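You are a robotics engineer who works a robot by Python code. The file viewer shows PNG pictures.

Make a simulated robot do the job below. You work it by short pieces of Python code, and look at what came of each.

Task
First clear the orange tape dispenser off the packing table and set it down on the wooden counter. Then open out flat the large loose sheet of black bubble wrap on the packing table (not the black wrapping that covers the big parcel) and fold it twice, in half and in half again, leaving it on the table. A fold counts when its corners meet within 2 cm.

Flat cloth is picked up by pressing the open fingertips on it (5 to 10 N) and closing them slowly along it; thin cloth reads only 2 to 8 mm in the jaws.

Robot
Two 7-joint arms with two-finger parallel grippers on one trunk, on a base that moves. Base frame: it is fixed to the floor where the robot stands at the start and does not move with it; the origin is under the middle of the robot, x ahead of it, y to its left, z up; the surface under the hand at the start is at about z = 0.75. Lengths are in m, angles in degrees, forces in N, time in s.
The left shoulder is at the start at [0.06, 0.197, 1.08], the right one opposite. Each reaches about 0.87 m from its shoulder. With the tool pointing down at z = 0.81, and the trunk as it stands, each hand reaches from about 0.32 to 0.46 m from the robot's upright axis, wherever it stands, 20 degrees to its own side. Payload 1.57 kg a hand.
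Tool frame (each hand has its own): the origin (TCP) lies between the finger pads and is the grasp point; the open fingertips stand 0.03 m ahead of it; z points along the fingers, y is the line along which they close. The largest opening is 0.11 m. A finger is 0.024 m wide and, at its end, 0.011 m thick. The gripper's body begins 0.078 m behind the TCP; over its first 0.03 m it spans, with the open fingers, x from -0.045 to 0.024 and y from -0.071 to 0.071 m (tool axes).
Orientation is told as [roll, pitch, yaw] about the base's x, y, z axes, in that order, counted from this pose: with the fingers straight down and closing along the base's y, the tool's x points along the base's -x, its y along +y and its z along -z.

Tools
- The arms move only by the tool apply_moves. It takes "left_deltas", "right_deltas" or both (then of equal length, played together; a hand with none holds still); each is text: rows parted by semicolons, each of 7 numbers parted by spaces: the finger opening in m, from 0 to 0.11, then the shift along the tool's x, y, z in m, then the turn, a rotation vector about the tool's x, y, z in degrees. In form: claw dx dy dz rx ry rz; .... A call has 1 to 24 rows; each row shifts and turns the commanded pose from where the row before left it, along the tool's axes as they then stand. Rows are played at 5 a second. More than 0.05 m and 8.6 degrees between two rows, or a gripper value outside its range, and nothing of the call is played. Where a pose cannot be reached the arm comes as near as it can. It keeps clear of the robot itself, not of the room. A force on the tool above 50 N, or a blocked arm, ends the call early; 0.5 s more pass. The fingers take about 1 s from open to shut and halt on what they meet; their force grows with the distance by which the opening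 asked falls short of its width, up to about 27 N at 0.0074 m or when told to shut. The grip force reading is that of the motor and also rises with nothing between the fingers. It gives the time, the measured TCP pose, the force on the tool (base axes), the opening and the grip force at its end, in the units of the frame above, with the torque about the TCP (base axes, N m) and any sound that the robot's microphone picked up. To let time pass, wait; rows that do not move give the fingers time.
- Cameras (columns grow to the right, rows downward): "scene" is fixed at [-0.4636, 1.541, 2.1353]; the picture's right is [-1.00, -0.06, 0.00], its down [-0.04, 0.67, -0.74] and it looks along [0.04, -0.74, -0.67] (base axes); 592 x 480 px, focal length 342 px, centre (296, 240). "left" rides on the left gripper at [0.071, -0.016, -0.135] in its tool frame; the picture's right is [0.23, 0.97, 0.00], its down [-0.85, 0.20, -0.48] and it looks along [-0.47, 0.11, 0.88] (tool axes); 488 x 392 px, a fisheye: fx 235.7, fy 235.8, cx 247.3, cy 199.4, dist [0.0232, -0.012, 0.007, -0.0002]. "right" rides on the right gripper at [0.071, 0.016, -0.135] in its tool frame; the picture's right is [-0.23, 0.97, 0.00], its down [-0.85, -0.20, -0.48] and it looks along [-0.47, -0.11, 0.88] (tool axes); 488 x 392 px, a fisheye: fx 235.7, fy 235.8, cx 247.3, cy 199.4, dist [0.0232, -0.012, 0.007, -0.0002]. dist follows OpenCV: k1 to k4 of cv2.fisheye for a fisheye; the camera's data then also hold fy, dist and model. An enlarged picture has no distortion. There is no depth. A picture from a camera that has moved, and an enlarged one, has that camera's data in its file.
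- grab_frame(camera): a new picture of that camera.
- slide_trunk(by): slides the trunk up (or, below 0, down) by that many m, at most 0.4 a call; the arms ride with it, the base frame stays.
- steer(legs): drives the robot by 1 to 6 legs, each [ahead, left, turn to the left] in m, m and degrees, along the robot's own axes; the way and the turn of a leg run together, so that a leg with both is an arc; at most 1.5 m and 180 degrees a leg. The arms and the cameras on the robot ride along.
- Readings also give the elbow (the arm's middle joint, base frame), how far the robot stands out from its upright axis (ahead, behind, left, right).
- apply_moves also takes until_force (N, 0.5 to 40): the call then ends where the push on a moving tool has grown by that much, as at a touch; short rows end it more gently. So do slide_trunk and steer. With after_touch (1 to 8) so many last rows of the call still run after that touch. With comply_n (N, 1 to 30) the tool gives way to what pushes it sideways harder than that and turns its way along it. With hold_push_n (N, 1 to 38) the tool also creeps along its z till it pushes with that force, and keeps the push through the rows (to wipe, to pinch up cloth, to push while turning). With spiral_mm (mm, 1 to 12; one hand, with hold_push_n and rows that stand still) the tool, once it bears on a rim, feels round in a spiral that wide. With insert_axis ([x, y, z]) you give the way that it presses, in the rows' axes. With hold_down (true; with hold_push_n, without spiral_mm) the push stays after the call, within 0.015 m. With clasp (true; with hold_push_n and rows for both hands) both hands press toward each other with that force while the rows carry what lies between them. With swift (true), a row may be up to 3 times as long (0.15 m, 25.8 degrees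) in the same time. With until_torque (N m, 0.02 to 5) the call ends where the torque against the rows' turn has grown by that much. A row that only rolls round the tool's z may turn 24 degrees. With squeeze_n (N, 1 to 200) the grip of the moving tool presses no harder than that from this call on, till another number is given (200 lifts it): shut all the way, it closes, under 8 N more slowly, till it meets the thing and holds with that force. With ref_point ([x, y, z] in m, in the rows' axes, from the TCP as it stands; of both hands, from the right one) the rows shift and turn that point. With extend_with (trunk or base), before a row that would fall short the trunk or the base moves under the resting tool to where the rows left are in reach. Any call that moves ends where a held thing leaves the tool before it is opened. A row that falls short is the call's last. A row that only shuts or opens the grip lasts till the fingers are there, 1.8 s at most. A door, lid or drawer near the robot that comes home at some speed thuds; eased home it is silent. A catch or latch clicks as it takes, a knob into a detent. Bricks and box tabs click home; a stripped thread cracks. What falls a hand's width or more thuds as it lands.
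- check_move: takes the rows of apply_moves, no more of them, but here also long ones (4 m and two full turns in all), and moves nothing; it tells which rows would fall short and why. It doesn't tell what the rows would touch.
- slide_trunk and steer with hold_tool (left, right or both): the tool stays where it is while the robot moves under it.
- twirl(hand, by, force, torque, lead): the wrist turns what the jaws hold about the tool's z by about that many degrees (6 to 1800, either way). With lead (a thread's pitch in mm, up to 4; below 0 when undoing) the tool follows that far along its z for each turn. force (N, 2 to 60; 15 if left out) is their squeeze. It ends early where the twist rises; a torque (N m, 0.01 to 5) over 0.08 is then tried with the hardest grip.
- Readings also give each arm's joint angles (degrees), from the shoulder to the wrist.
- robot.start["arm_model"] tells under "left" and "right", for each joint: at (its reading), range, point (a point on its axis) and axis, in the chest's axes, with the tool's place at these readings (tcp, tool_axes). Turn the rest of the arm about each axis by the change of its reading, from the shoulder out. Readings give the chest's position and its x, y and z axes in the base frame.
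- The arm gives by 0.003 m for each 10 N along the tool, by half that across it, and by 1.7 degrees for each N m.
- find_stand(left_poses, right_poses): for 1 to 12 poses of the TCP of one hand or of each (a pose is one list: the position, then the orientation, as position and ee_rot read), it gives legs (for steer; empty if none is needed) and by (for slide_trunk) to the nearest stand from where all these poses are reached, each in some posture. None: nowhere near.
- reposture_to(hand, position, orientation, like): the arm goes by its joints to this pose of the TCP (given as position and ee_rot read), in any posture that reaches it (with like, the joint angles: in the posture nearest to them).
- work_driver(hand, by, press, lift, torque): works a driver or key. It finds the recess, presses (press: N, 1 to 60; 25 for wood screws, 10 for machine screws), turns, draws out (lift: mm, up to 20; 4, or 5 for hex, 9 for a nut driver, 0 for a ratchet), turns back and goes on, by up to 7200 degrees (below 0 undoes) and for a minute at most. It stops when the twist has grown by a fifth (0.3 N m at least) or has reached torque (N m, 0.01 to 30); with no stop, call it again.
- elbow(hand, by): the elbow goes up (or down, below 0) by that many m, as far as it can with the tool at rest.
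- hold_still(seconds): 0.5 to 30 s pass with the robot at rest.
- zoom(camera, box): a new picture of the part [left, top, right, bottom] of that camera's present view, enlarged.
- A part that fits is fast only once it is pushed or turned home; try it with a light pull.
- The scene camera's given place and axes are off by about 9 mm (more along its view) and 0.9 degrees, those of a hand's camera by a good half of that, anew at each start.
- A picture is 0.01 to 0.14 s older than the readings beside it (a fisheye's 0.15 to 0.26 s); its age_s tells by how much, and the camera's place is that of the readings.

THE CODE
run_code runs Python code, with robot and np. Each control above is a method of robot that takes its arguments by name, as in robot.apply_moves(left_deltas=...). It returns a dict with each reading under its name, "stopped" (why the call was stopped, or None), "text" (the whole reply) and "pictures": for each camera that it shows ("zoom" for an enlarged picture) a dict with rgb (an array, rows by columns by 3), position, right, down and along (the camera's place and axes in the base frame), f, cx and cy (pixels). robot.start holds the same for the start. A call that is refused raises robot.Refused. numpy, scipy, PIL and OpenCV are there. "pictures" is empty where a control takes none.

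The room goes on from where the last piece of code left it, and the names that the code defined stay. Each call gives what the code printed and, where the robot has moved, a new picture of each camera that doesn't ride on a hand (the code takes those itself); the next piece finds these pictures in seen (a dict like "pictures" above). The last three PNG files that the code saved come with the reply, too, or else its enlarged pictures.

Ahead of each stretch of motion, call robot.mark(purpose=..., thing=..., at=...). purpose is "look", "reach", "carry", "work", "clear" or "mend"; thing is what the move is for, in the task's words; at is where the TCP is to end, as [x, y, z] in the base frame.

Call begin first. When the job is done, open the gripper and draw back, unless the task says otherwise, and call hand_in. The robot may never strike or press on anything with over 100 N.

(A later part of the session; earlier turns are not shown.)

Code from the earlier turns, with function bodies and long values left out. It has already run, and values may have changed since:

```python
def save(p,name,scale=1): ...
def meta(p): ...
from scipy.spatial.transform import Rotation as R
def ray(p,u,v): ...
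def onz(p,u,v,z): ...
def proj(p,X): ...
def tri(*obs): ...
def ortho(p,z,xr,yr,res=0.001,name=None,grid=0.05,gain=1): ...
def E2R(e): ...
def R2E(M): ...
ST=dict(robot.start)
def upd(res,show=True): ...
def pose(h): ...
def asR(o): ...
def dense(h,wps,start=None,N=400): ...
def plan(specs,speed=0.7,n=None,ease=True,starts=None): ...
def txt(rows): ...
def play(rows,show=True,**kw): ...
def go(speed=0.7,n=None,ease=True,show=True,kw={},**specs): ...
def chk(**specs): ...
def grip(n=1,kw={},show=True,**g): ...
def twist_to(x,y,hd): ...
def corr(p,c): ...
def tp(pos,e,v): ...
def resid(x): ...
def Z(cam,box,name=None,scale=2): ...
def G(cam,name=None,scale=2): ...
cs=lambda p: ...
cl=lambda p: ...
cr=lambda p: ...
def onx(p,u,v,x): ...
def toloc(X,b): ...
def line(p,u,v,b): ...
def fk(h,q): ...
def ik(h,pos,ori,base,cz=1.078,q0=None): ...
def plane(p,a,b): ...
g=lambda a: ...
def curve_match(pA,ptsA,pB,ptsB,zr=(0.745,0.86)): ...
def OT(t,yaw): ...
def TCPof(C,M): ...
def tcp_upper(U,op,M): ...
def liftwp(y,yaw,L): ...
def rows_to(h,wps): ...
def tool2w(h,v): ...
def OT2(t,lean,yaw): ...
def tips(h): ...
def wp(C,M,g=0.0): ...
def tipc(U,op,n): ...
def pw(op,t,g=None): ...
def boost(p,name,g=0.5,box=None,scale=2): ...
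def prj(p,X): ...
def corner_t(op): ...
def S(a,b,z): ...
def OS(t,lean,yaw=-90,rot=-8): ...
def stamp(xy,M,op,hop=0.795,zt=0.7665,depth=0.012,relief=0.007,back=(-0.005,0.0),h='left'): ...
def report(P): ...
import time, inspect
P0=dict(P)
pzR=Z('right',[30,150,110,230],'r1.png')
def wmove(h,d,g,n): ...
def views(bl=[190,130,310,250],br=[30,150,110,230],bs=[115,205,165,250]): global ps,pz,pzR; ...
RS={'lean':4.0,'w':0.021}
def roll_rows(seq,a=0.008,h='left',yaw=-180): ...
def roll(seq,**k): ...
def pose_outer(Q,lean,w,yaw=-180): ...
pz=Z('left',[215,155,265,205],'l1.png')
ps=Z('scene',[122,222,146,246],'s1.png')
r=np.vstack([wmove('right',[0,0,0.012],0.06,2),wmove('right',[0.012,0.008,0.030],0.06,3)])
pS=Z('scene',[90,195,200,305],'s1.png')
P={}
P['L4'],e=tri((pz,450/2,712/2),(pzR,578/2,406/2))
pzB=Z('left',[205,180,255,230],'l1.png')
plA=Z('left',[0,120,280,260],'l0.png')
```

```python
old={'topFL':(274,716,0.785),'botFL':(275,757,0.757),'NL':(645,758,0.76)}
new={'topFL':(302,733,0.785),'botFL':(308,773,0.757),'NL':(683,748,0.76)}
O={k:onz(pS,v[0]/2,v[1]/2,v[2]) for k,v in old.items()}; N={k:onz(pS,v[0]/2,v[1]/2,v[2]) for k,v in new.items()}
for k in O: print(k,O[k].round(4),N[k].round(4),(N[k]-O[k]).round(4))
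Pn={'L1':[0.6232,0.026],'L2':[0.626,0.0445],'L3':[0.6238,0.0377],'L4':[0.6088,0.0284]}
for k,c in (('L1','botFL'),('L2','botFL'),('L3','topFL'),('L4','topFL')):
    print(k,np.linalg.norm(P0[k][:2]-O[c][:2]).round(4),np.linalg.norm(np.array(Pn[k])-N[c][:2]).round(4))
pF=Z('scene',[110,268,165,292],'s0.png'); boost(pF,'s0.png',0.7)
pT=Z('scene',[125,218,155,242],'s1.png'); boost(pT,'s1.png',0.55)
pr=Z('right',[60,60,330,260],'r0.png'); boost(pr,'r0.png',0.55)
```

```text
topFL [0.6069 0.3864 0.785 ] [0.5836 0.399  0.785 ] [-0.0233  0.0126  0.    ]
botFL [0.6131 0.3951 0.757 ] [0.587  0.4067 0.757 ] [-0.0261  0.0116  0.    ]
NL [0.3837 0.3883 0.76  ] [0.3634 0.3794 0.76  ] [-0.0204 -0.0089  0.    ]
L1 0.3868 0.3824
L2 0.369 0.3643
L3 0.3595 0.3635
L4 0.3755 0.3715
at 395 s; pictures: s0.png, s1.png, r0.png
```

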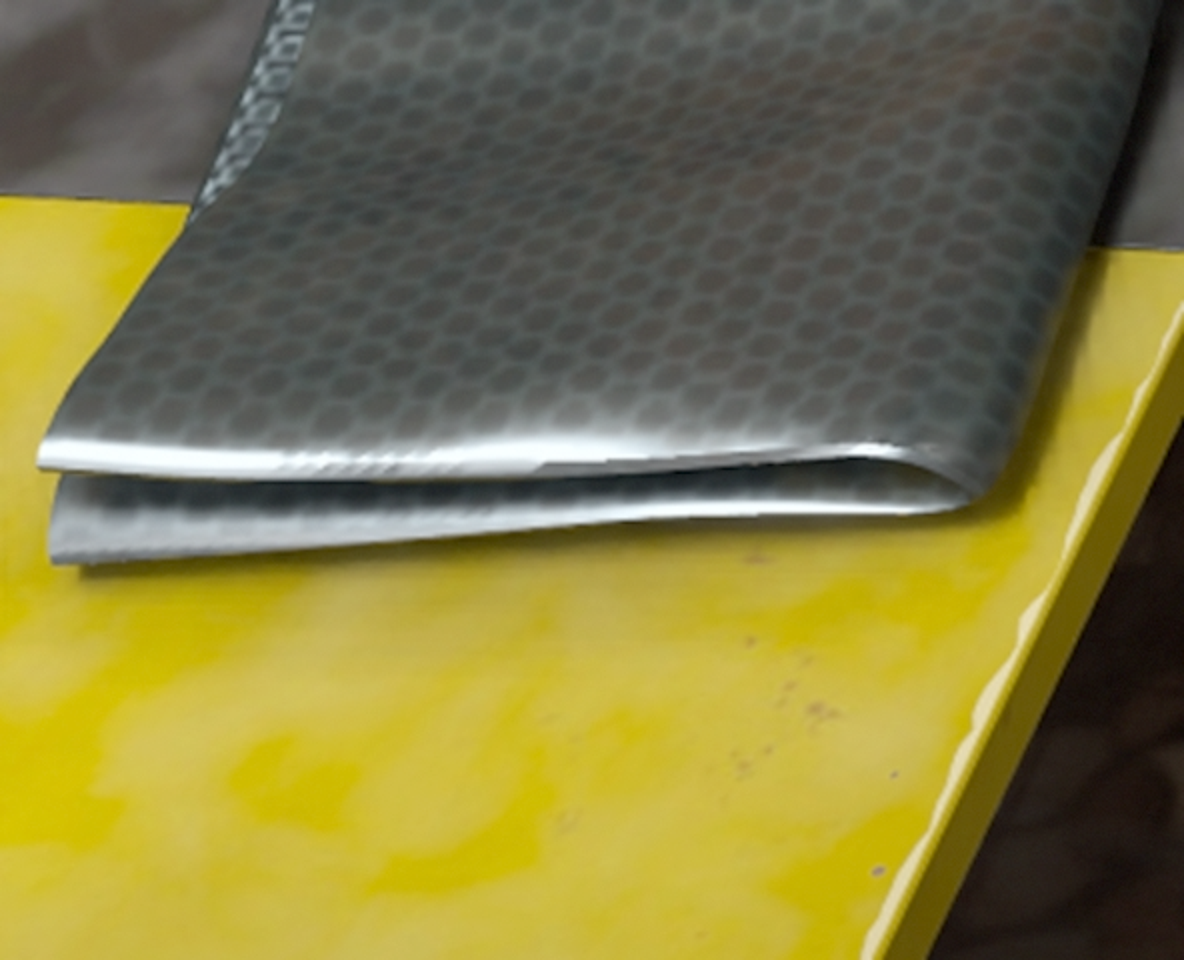

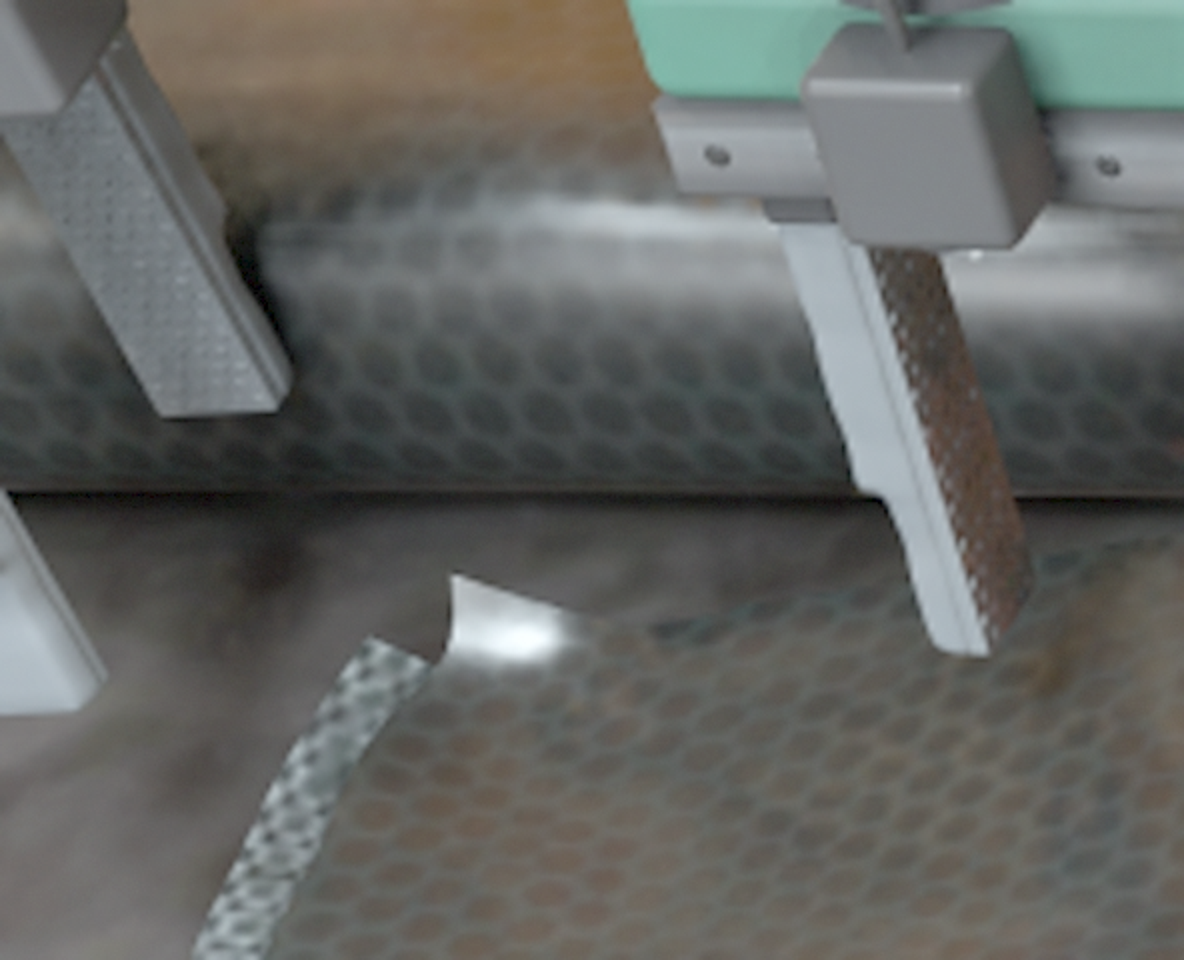

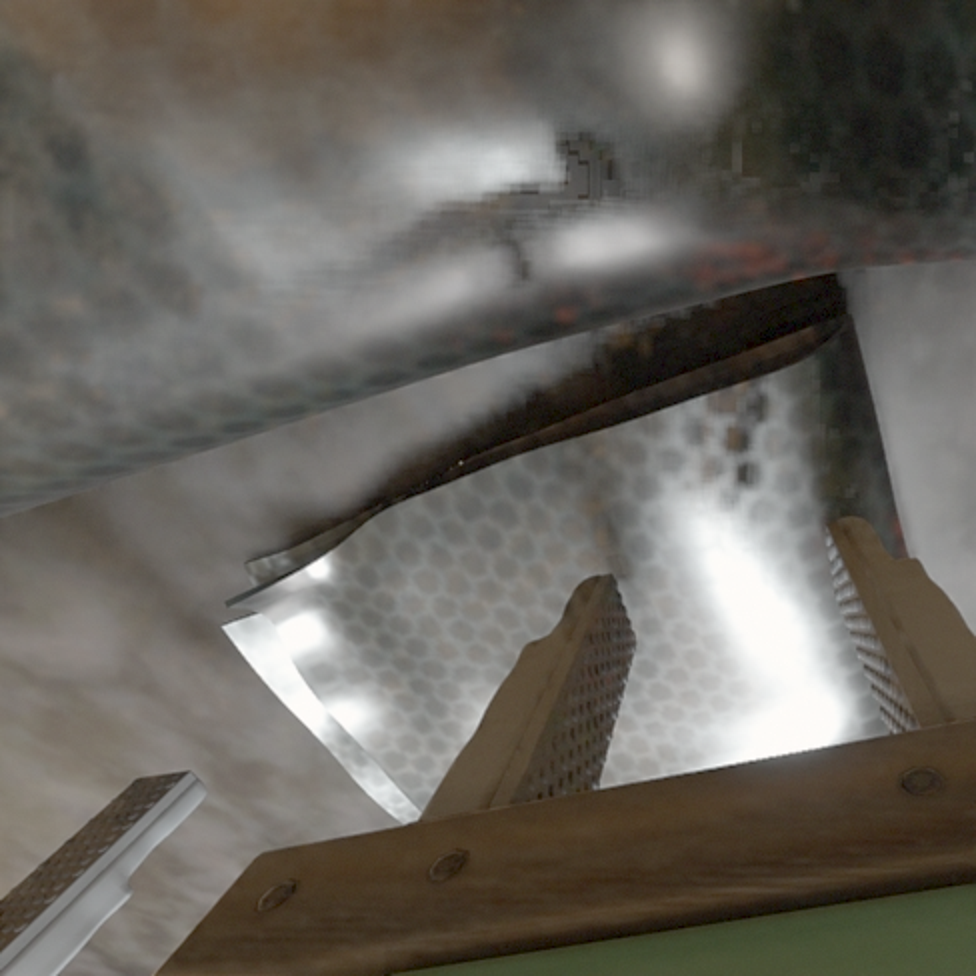

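```python
rot=4.0; RZ=R.from_euler('z',rot,degrees=True).as_matrix()
T1=np.array([0.6225,0.0264,0.0])
def Fp(ex,ey,z): return T1+RZ@np.array([ex,ey,0])+[0,0,z]
def MF(lean,t=0): return RZ@OT2(t,lean,-180)
w=0.032; eyc=0.0245-w/2
Wl=[wp(Fp(0.034,eyc+0.001,0.780),MF(2,-2),0.045),wp(Fp(0.026,eyc,0.764),MF(4),w),wp(Fp(0.019,eyc,0.7615),MF(4),w)]
rl=plan({'left':Wl},speed=0.25,ease=False)['left']
n=len(rl); print(n)
tr=tips('right')
Wr=[wp([0.453,0.055,0.768],OT2(0,6,90),0.06)]
rr=plan({'right':Wr},n=n-2,ease=False)['right']
rr=np.vstack([rr,np.c_[[0.06]*2,np.tile(OT2(0,6,90).T@np.array([0,0,-0.005]),(2,1)),np.zeros((2,3))]])
print(robot.check_move(left_deltas=txt(rl),right_deltas=txt(rr))['text'])
robot.mark(purpose='reach',thing='bottom corner of the folded bubble wrap sheet',at=Wl[-1][0].round(3).tolist())
res=play({'left':rl,'right':rr}); print(tips('right').round(4),tips('left').round(4),ST['right_moment'])
views(bl=[190,130,310,250],br=[30,150,110,230])
```

```text
5
every row is in reach
t 396.2 stopped: None
  left [0.6402, 0.034, 0.7944] [-3.6, 0.1, -176.2] F [-0.6, -0.8, -0.8] op 0.0318 gf 0.1 q [2.5, 57.8, 33.6, 85.7, -41.9, 51.1, -129.2]
  right [0.4527, 0.051, 0.7922] [-0.5, -6.1, 90.3] F [-1.6, -2.1, 17.3] op 0.0592 gf 0.0 q [-2.0, 47.7, 44.1, 120.6, -59.7, 30.6, -1.5]
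  base [0.1089, -0.0063, 0.1] chest [0.1089, -0.0096, 1.081]
   ["left joints allow a turn about the tool's z of: [50.0, -220.0]", "right joints allow a turn about the tool's z of: [140.0, -180.0]", 'stops so far: 1']
[0.4529 0.0542 0.7624] [0.6401 0.0359 0.7645] [-0.18, -0.1, -0.02]
at 396 s; pictures: scene, l1.png, r1.png, s1.png
```

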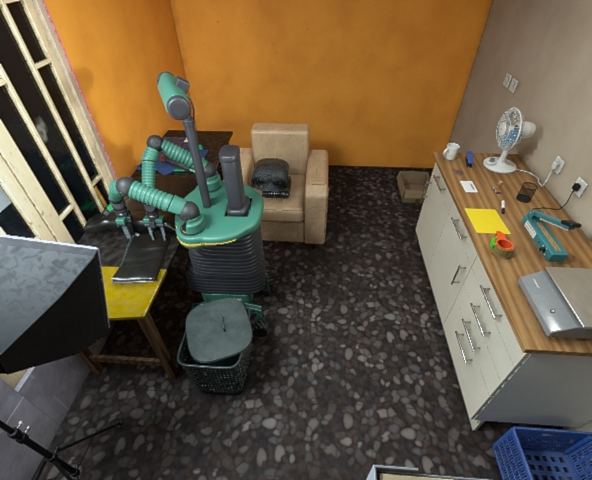

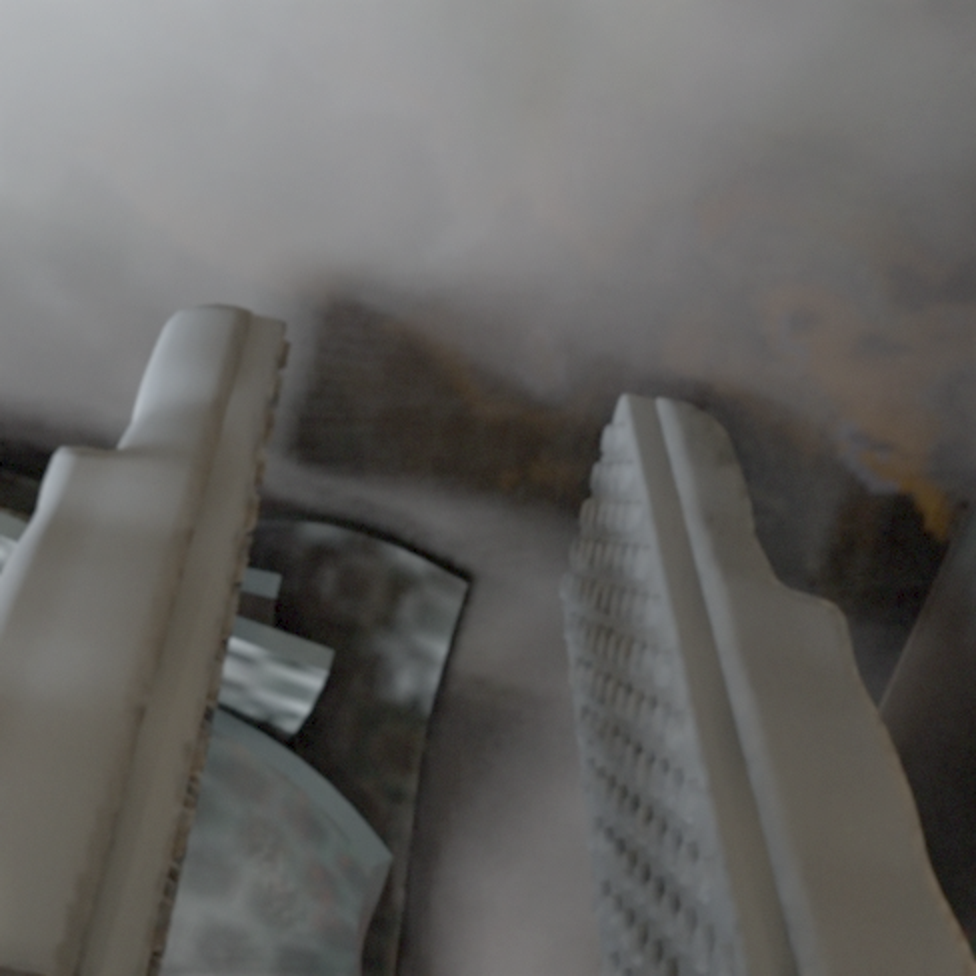

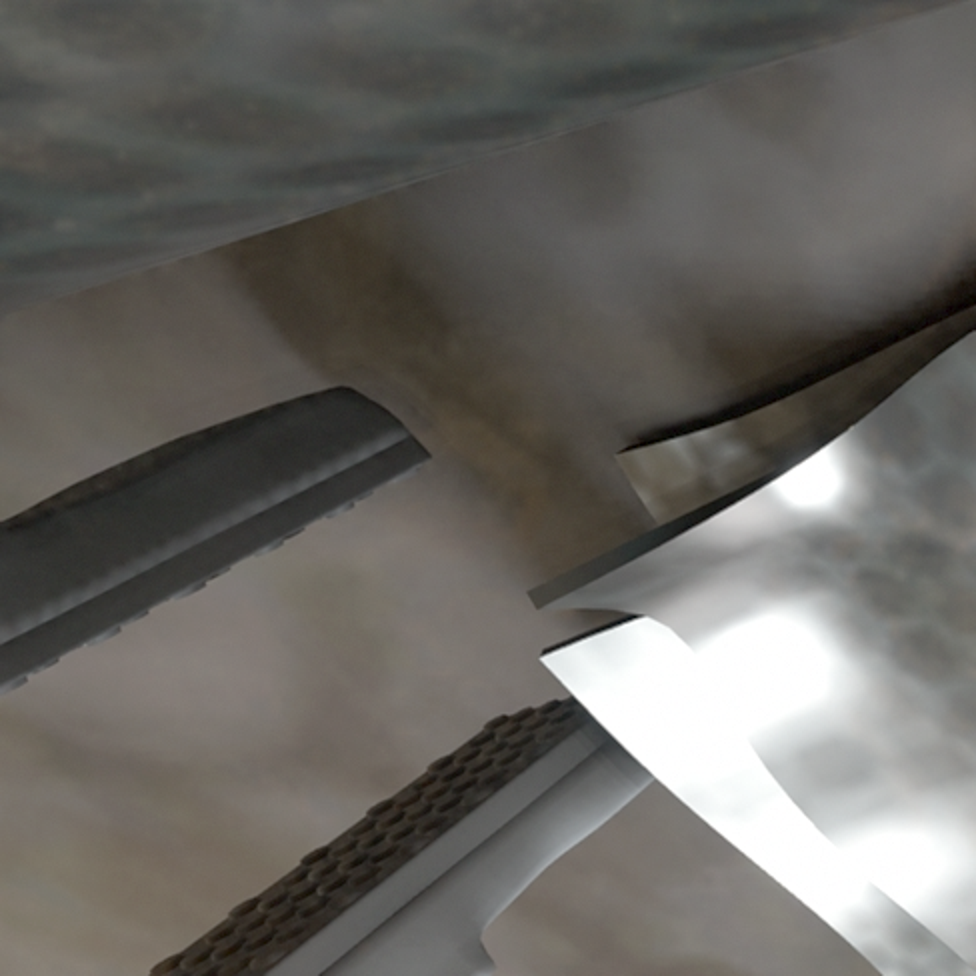

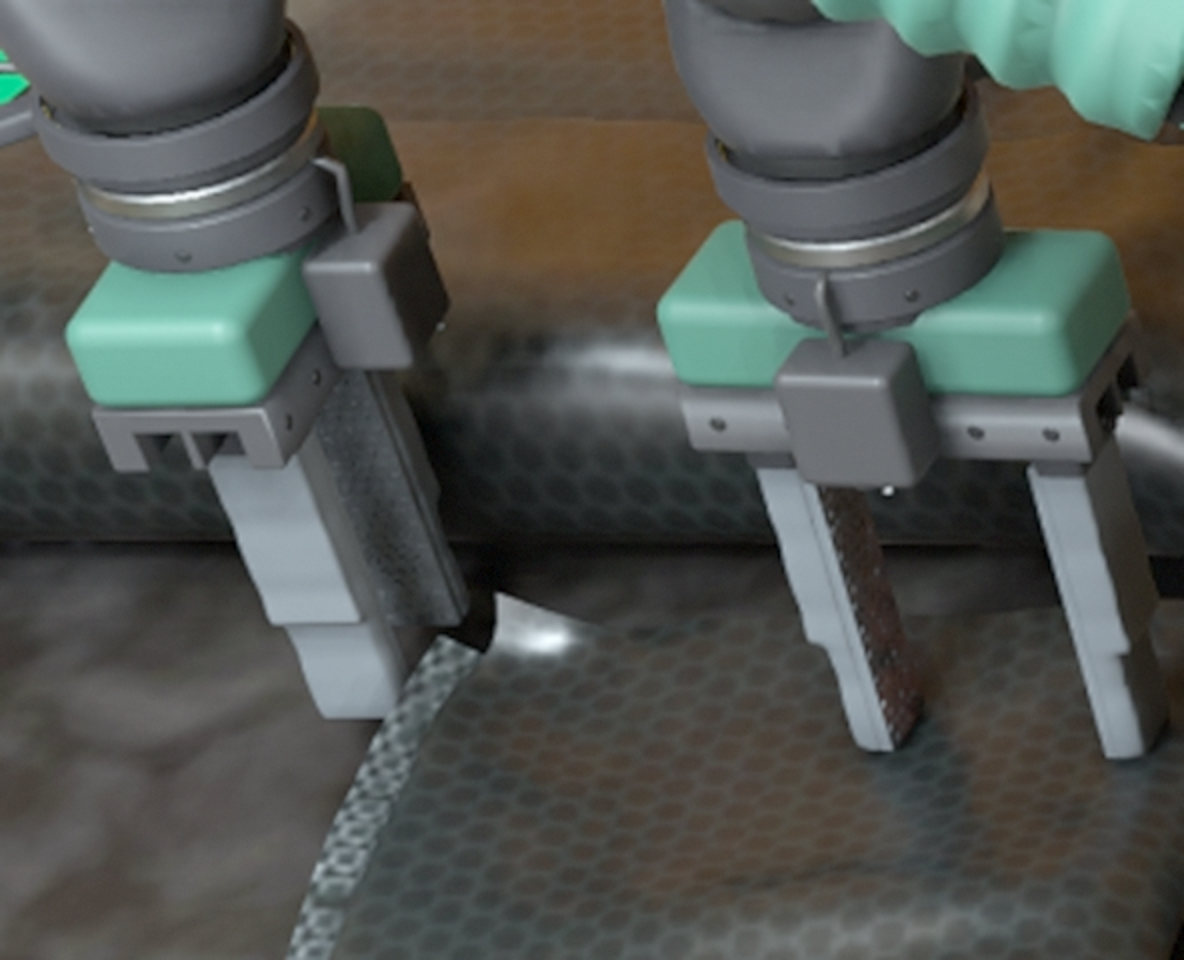

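```python
P={}
P['L1'],e=tri((pz,468/2,583/2),(pzR,617/2,453/2)); print(e)
P['L3'],e=tri((pz,333/2,661/2),(pzR,541/2,655/2)); print(e)
P['L4'],e=tri((pz,385/2,858/2),(pzR,533/2,600/2)); print(e)
print('L2',[onz(pz,280/2,587/2,z).round(4).tolist() for z in (0.757,0.765,0.77,0.775)])
print('L2 two views',tri((pz,280/2,587/2),(pzB,466/2,400/2)),'L3 two views',tri((pz,333/2,661/2),(pzB,576/2,508/2)),'L1 two views',tri((pz,468/2,583/2),(pzB,765/2,348/2)))
report(P)
print('outer near corner',tri((pz,560/2,585/2),(pzR,431/2,457/2)),np.round(tool2w('left',[-0.012,0.016,0.03]),4))
print('inner near',np.round(tool2w('left',[-0.012,-0.016,0.03]),4))
```

```text
[0.0017, 0.0017]
[0.0021, 0.0021]
[0.0019, 0.0019]
L2 [[0.6175, 0.0449, 0.757], [0.622, 0.0448, 0.765], [0.6248, 0.0448, 0.77], [0.6276, 0.0448, 0.775]]
L2 two views (array([0.6227, 0.0439, 0.7651]), [0.0011, 0.0011]) L3 two views (array([0.6182, 0.0363, 0.7683]), [0.0015, 0.0015]) L1 two views (array([0.617 , 0.0235, 0.7423]), [0.0009, 0.0009])
{'L1': [0.6219, 0.027, 0.7532], 'L3': [0.6226, 0.0399, 0.7783], 'L4': [0.6075, 0.0296, 0.7859]}
L1 L3 [-0.1 -1.3 -2.5] plane 1.29  3D 2.82
L1 L4 [ 1.4 -0.3 -3.3] plane 1.46  3D 3.58
L3 L4 [ 1.5  1.  -0.8] plane 1.83  3D 1.98
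outer near corner (array([0.6308, 0.0189, 0.7647]), [0.0013, 0.0013]) [0.6292 0.0192 0.7634]
inner near [0.6271 0.051  0.7654]
at 396 s; pictures: none, as the robot has not moved
```

```python
robot.mark(purpose='work',thing='bottom corner of the folded bubble wrap sheet',at=[0.606,0.032,0.788])
d=Fp(-0.002,eyc,0.7595)-tips('left'); print(d)
res=play({'left':wmove('left',d,0.032,4)})
print(tips('right').round(4),tips('left').round(4))
views(bl=[170,130,310,270],br=[30,150,120,240])
```

```text
[-0.02021536 -0.00114326 -0.00495924]
t 397.3 stopped: None
  left [0.6203, 0.0318, 0.7899] [-3.6, 0.2, -176.3] F [-0.3, 0.5, 0.1] op 0.0318 gf 0.1 q [2.3, 55.6, 33.1, 91.3, -42.6, 48.0, -126.2]
  right [0.4527, 0.051, 0.7923] [-0.5, -6.1, 90.3] F [-1.0, -2.0, 16.7] op 0.0592 gf 0.0 q [-2.0, 47.7, 44.1, 120.6, -59.6, 30.7, -1.6]
  base [0.1089, -0.0063, 0.1] chest [0.1086, -0.0097, 1.0808]
   ["left joints allow a turn about the tool's z of: [60.0, -200.0]", 'stops so far: 1']
[0.4529 0.0542 0.7625] [0.6203 0.0337 0.76  ]
at 397 s; pictures: scene, l1.png, r1.png, s1.png
```

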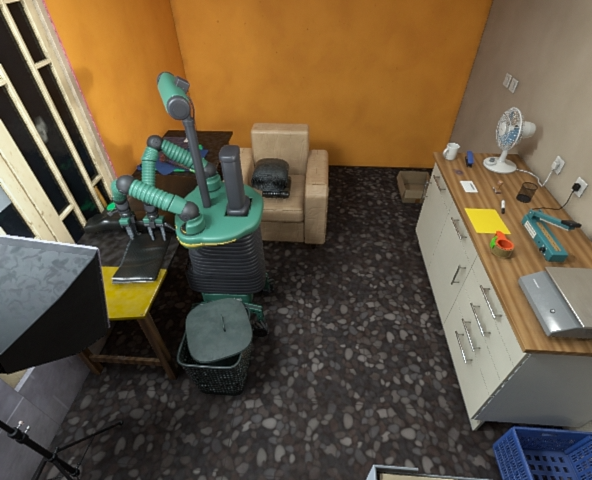

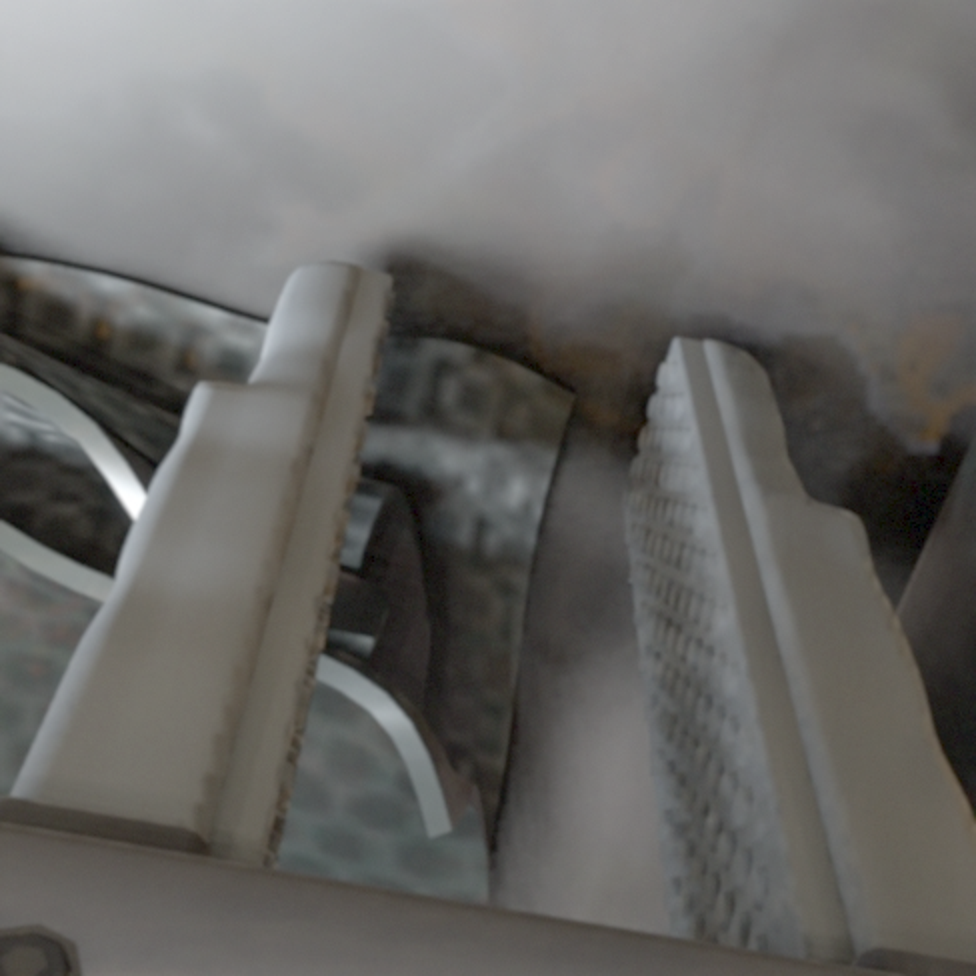

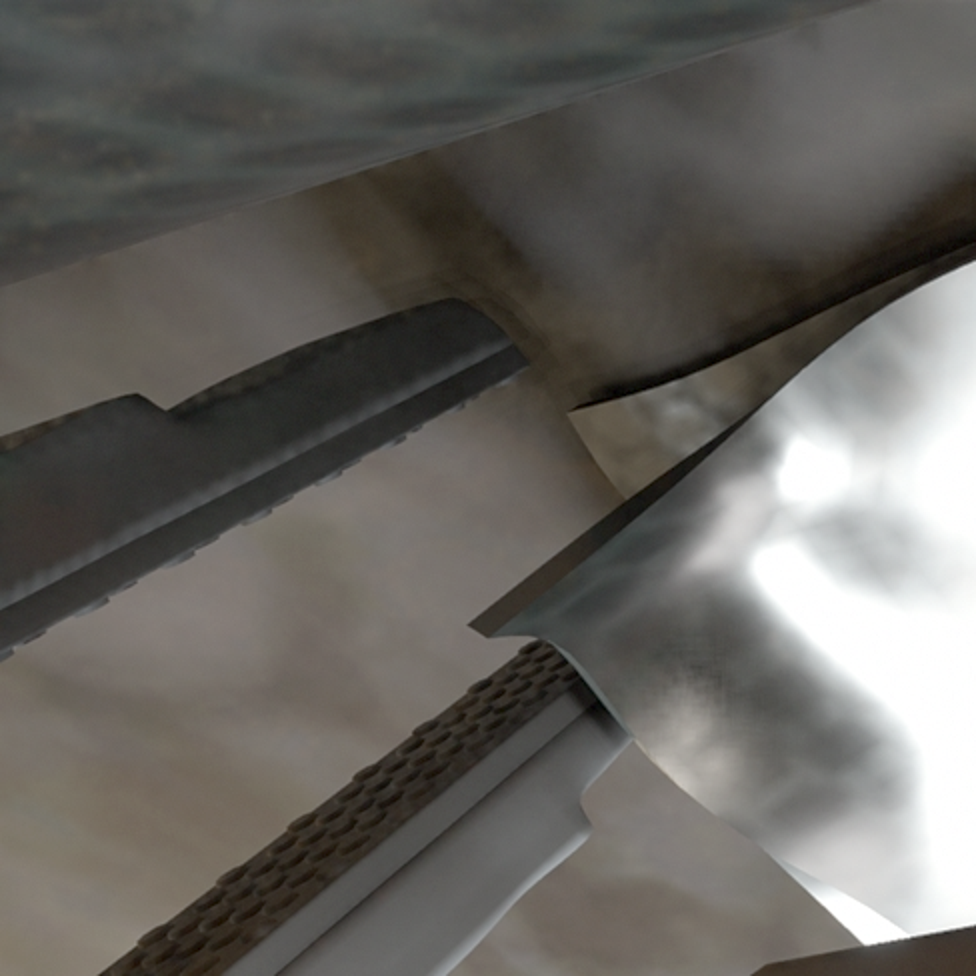

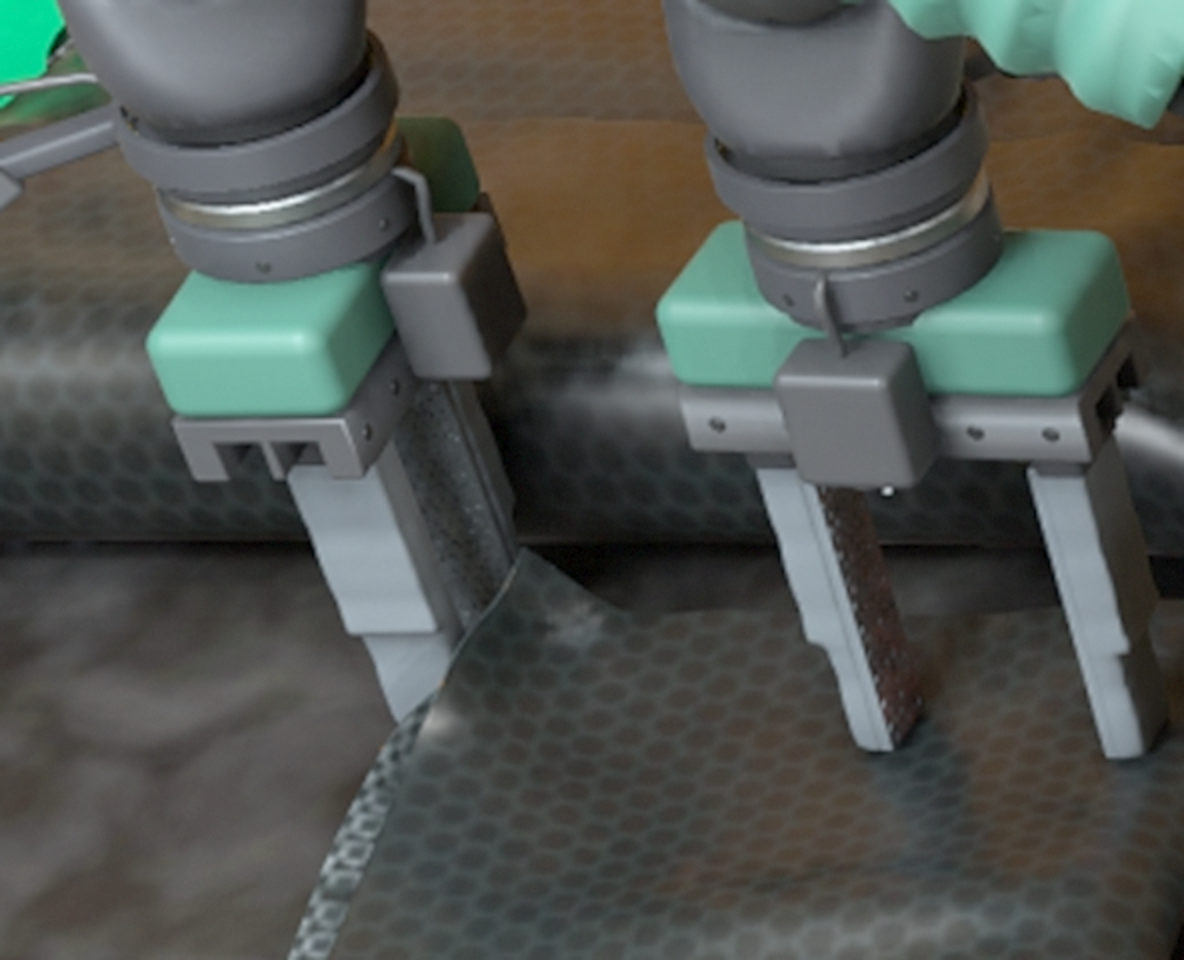

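```python
d=Fp(-0.015,eyc+0.0012,0.757)-tips('left'); print(d)
r=np.vstack([wmove('left',d,0.032,3),wmove('left',[0,0,-0.0085],0.032,2)])
r[:3,4]=0.3
res=play({'left':r})
print(tips('right').round(4),tips('left').round(4),ST['left_moment'])
views(bl=[170,130,310,270],br=[30,150,120,240])
```

```text
[-0.01342283  0.00134349 -0.00295938]
t 398.5 stopped: None
  left [0.6053, 0.0339, 0.7819] [-4.7, 0.3, -176.3] F [-0.7, 1.4, 10.7] op 0.0314 gf 0.0 q [1.2, 55.1, 31.7, 94.1, -43.8, 46.2, -123.6]
  right [0.4525, 0.0511, 0.7924] [-0.6, -6.1, 90.3] F [0.0, -2.0, 15.5] op 0.0592 gf 0.1 q [-2.0, 47.8, 44.0, 120.5, -59.7, 30.7, -1.6]
  base [0.109, -0.0063, 0.1] chest [0.1075, -0.0093, 1.0805]
   ["left joints allow a turn about the tool's z of: [60.0, -190.0]", 'stops so far: 1']
[0.4528 0.0543 0.7626] [0.6053 0.0364 0.752 ] [0.0, 0.08, -0.03]
at 399 s; pictures: scene, l1.png, r1.png, s1.png
```

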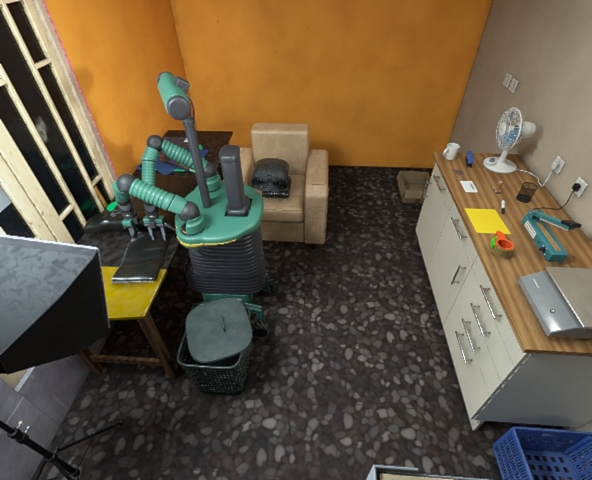

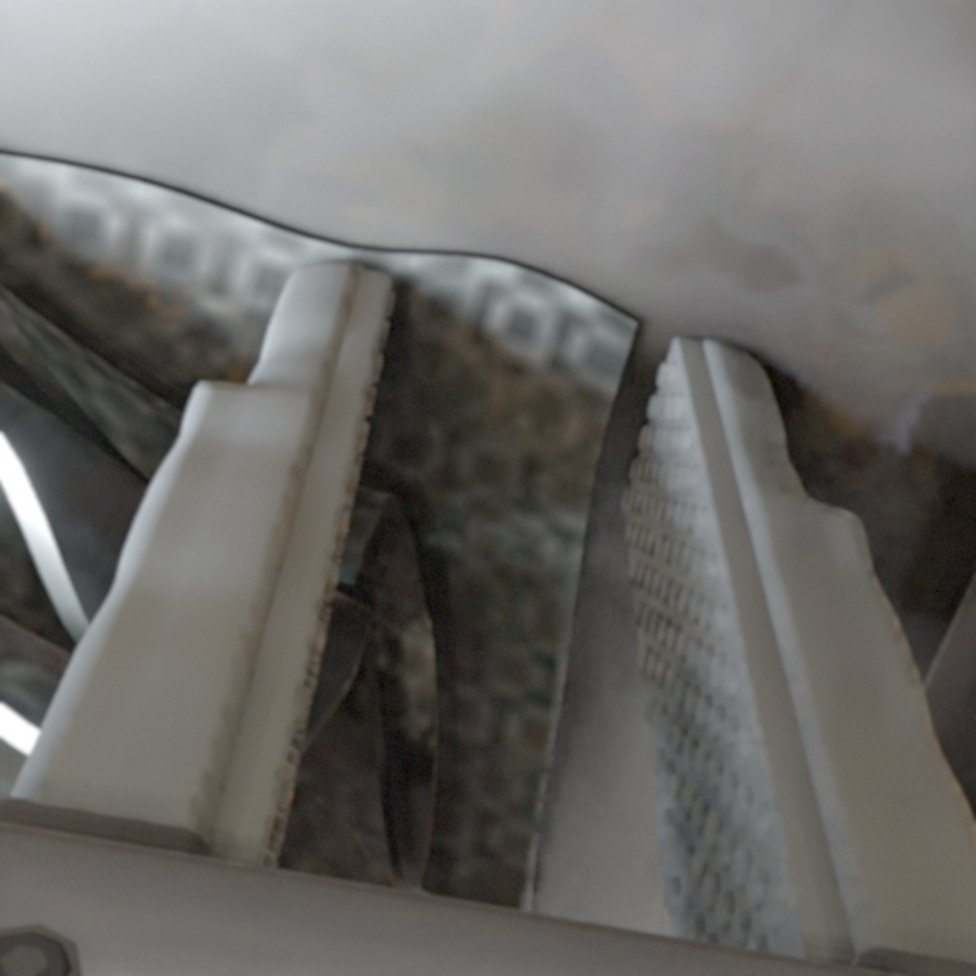

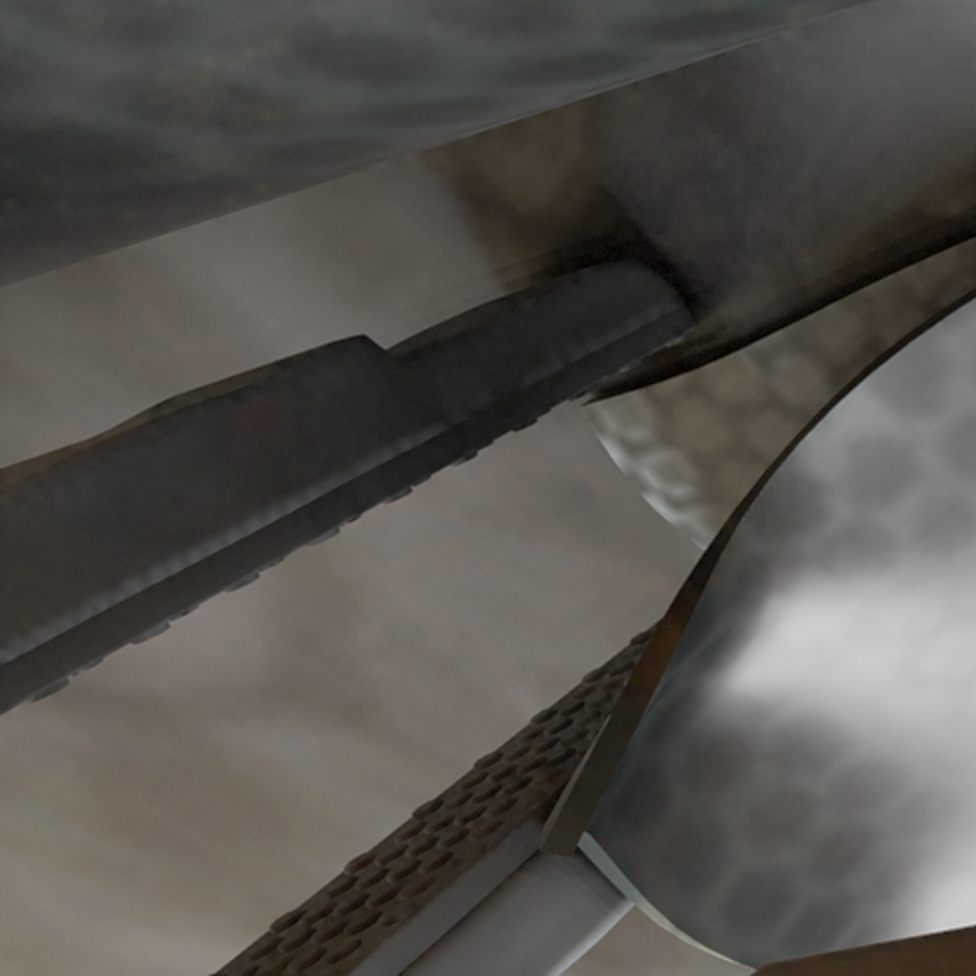

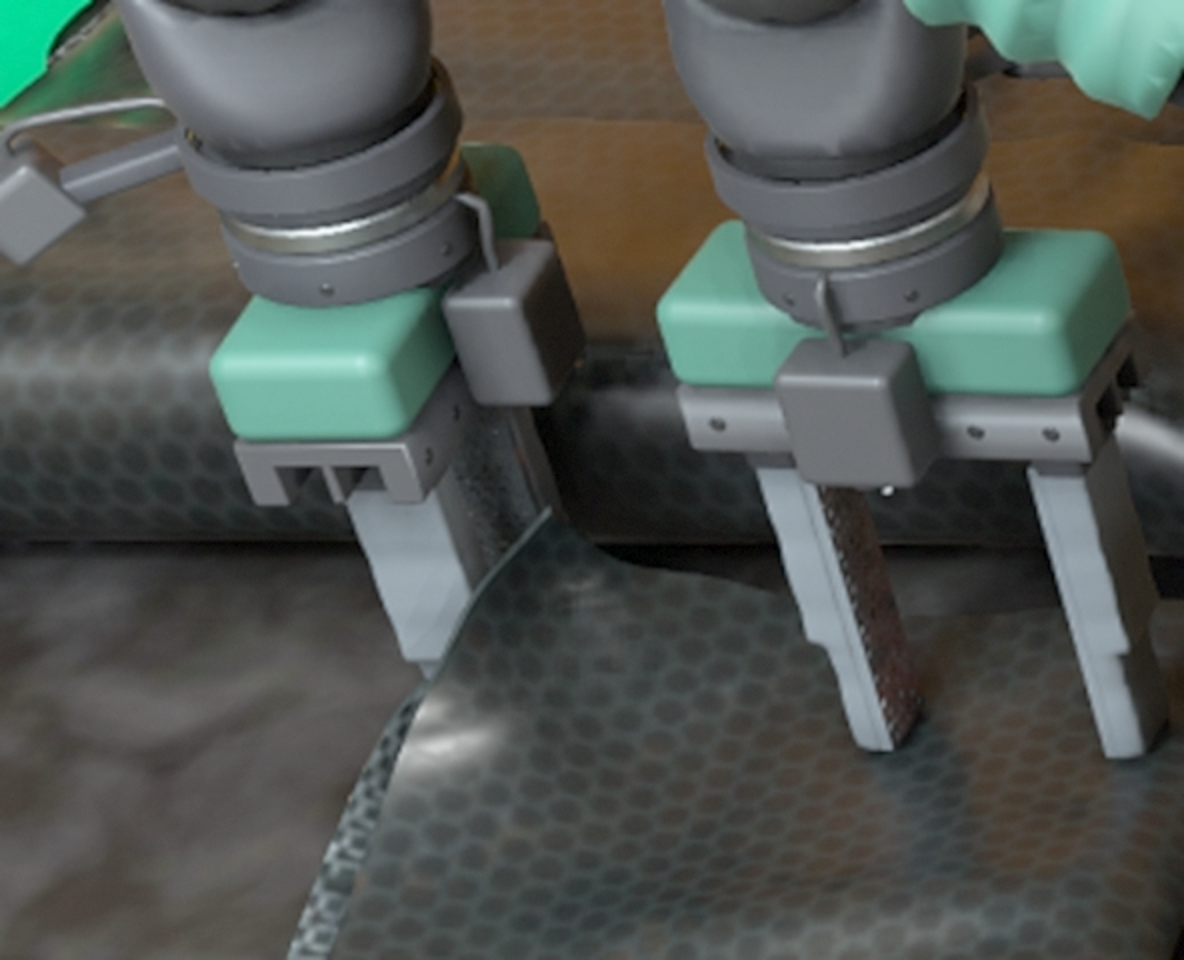

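```python
def roll_rows(seq,a=0.008,h='left',yaw=-180):
    def tcp(lean,w,off):
        M=RZ@OT2(0,lean,yaw); aa=0 if lean>0 else a
        piv=RZ@(np.array([0,aa,0])+off)
        return piv-M@np.array([0,-(w/2+aa),0.03]),M
    off=np.zeros(3); p,M=tcp(RS['lean'],RS['w'],off); out=[]
    for s in seq:
        lean,w=s[:2]
        if len(s)>2: off=off+np.array(s[2])
        P_,Q=tcp(lean,w,off)
        out.append([w,*(M.T@(P_-p)),*R.from_matrix(M.T@Q).as_rotvec(degrees=True)]); p,M=P_,Q
    return np.array(out)
RS['lean'],RS['w']=4.9,0.032
roll([(5.4,0.028),(5.4,0.028),(0,0.025),(-5,0.025),(-10,0.022)])
views(bl=[190,130,310,250],br=[30,150,120,240])
```

```text
t 400.1 stopped: stopped in row 5 (left hand): the held thing left the tool; the commanded pose is now the measured one
  left [0.6061, 0.0445, 0.7865] [6.9, 0.3, -176.3] F [1.3, -0.1, 1.8] op 0.0249 gf 0.0 q [13.4, 54.0, 37.7, 100.6, -40.7, 36.9, -131.8]
  right [0.4532, 0.0519, 0.7938] [-0.6, -6.3, 90.3] F [-1.7, 0.3, 5.3] op 0.0592 gf 0.0 q [-1.9, 47.4, 44.3, 120.7, -59.5, 30.7, -1.6]
  base [0.1089, -0.0063, 0.1] chest [0.1093, -0.0103, 1.08]
   ["left joints allow a turn about the tool's z of: [50.0, -250.0]", 'stops so far: 1', 'stopped in row 5 (left hand): the held thing left the tool; the commanded pose is now the measured one']
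[0.6065 0.0409 0.7567] [0.05, -0.02, -0.04]
at 400 s; pictures: scene, l1.png, r1.png, s1.png
```

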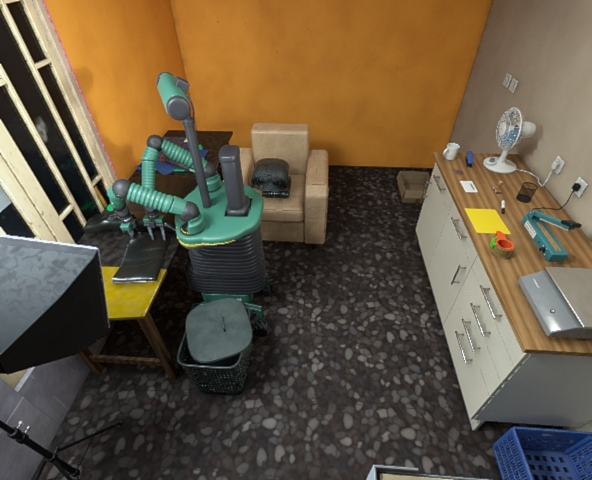

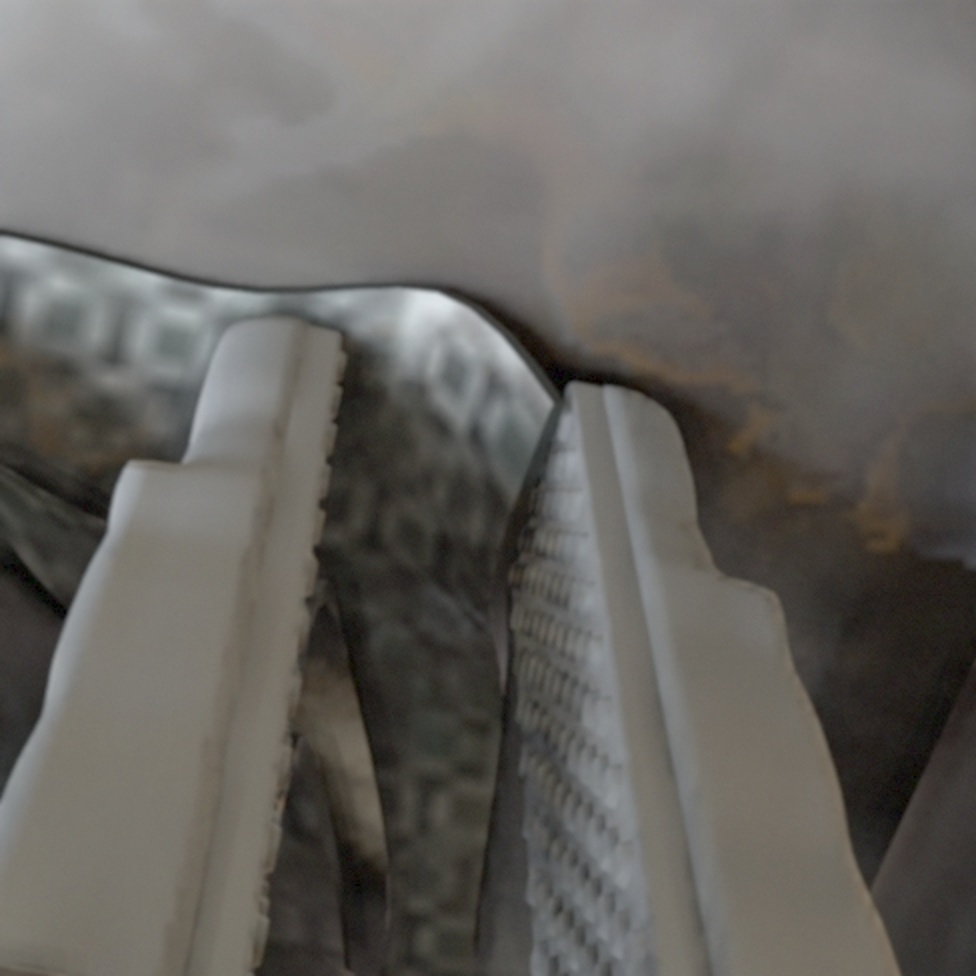

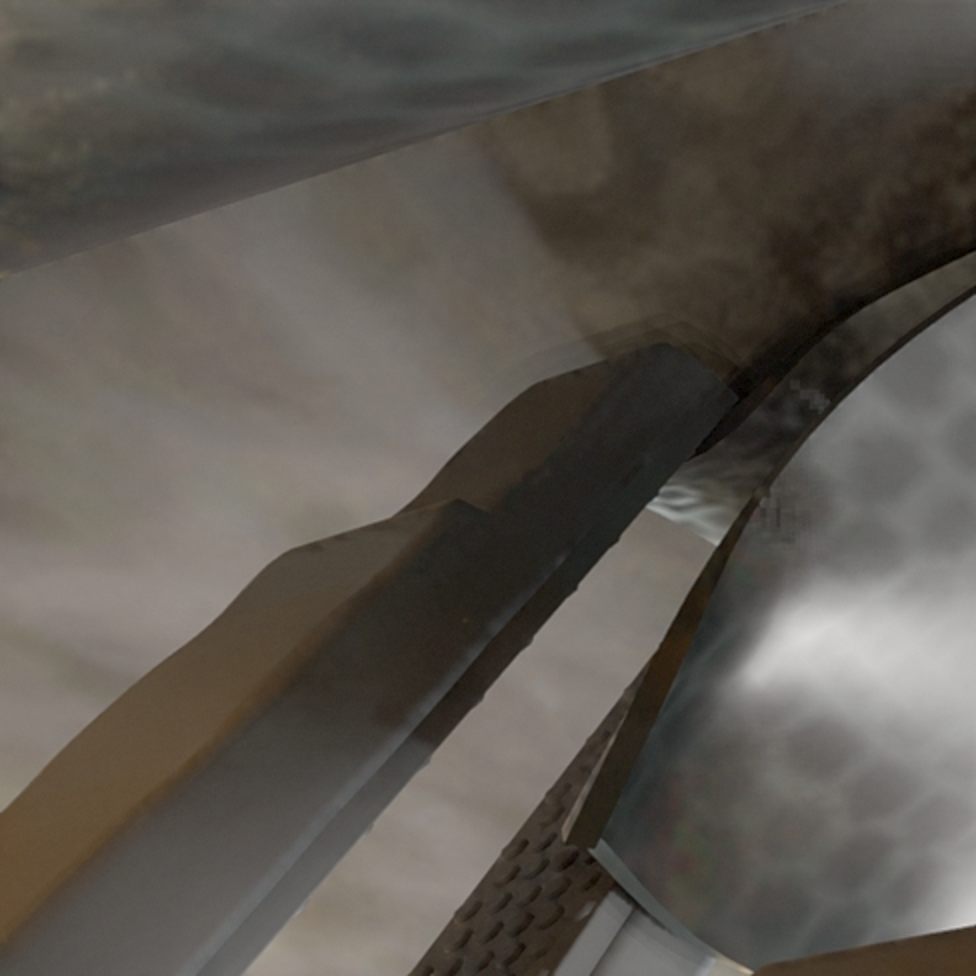

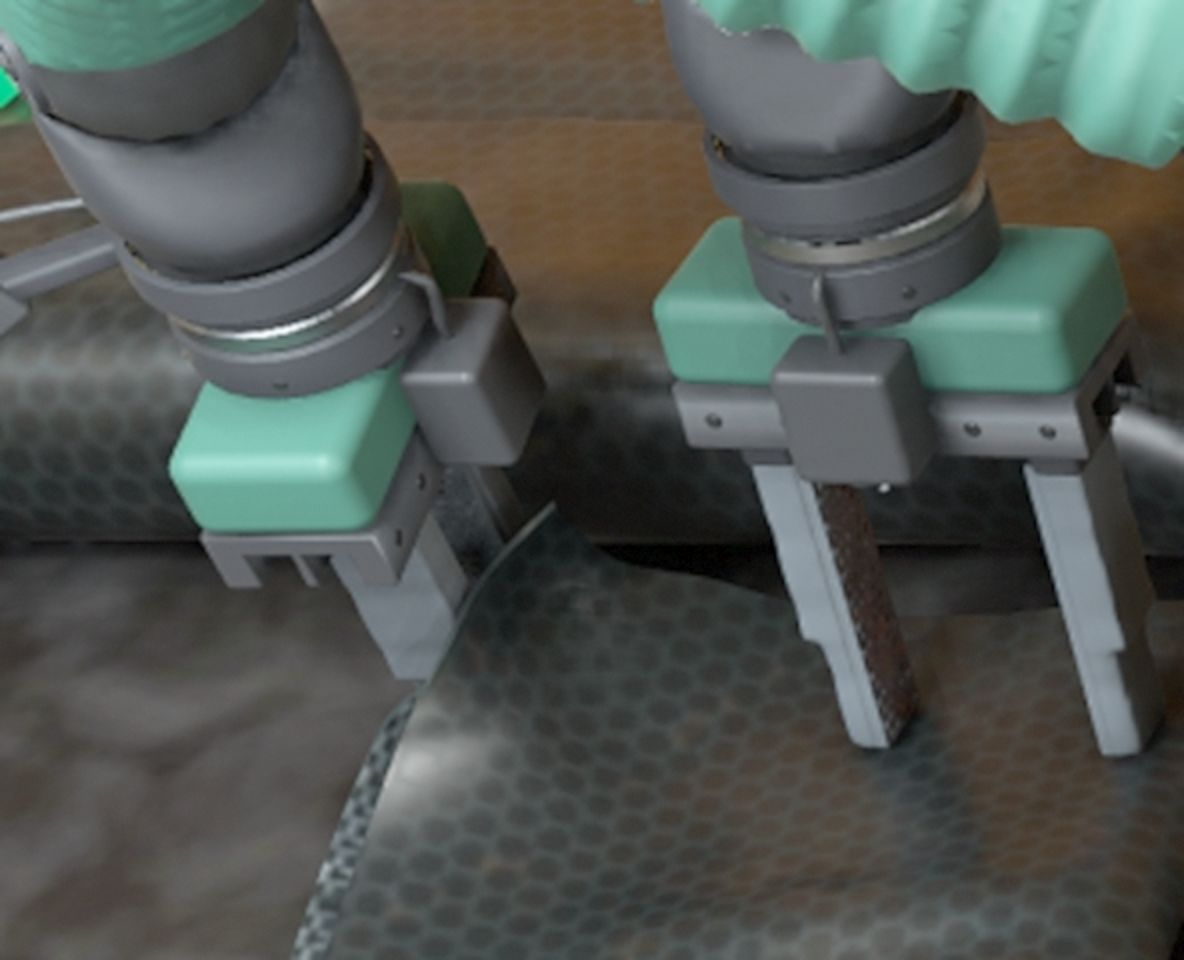

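```python
g=robot.grab_frame(camera='left'); print(g['text']); print([k for k in g.keys()])
pz=Z('left',[220,150,280,210],'l1.png'); boost(pz,'l1.png',0.5)
pzR=Z('right',[70,170,120,220],'r1.png'); boost(pzR,'r1.png',0.45)
```

```text
taken
['stopped', 'text', 'taken', 'pictures']
at 400 s; pictures: l1.png, r1.png
```

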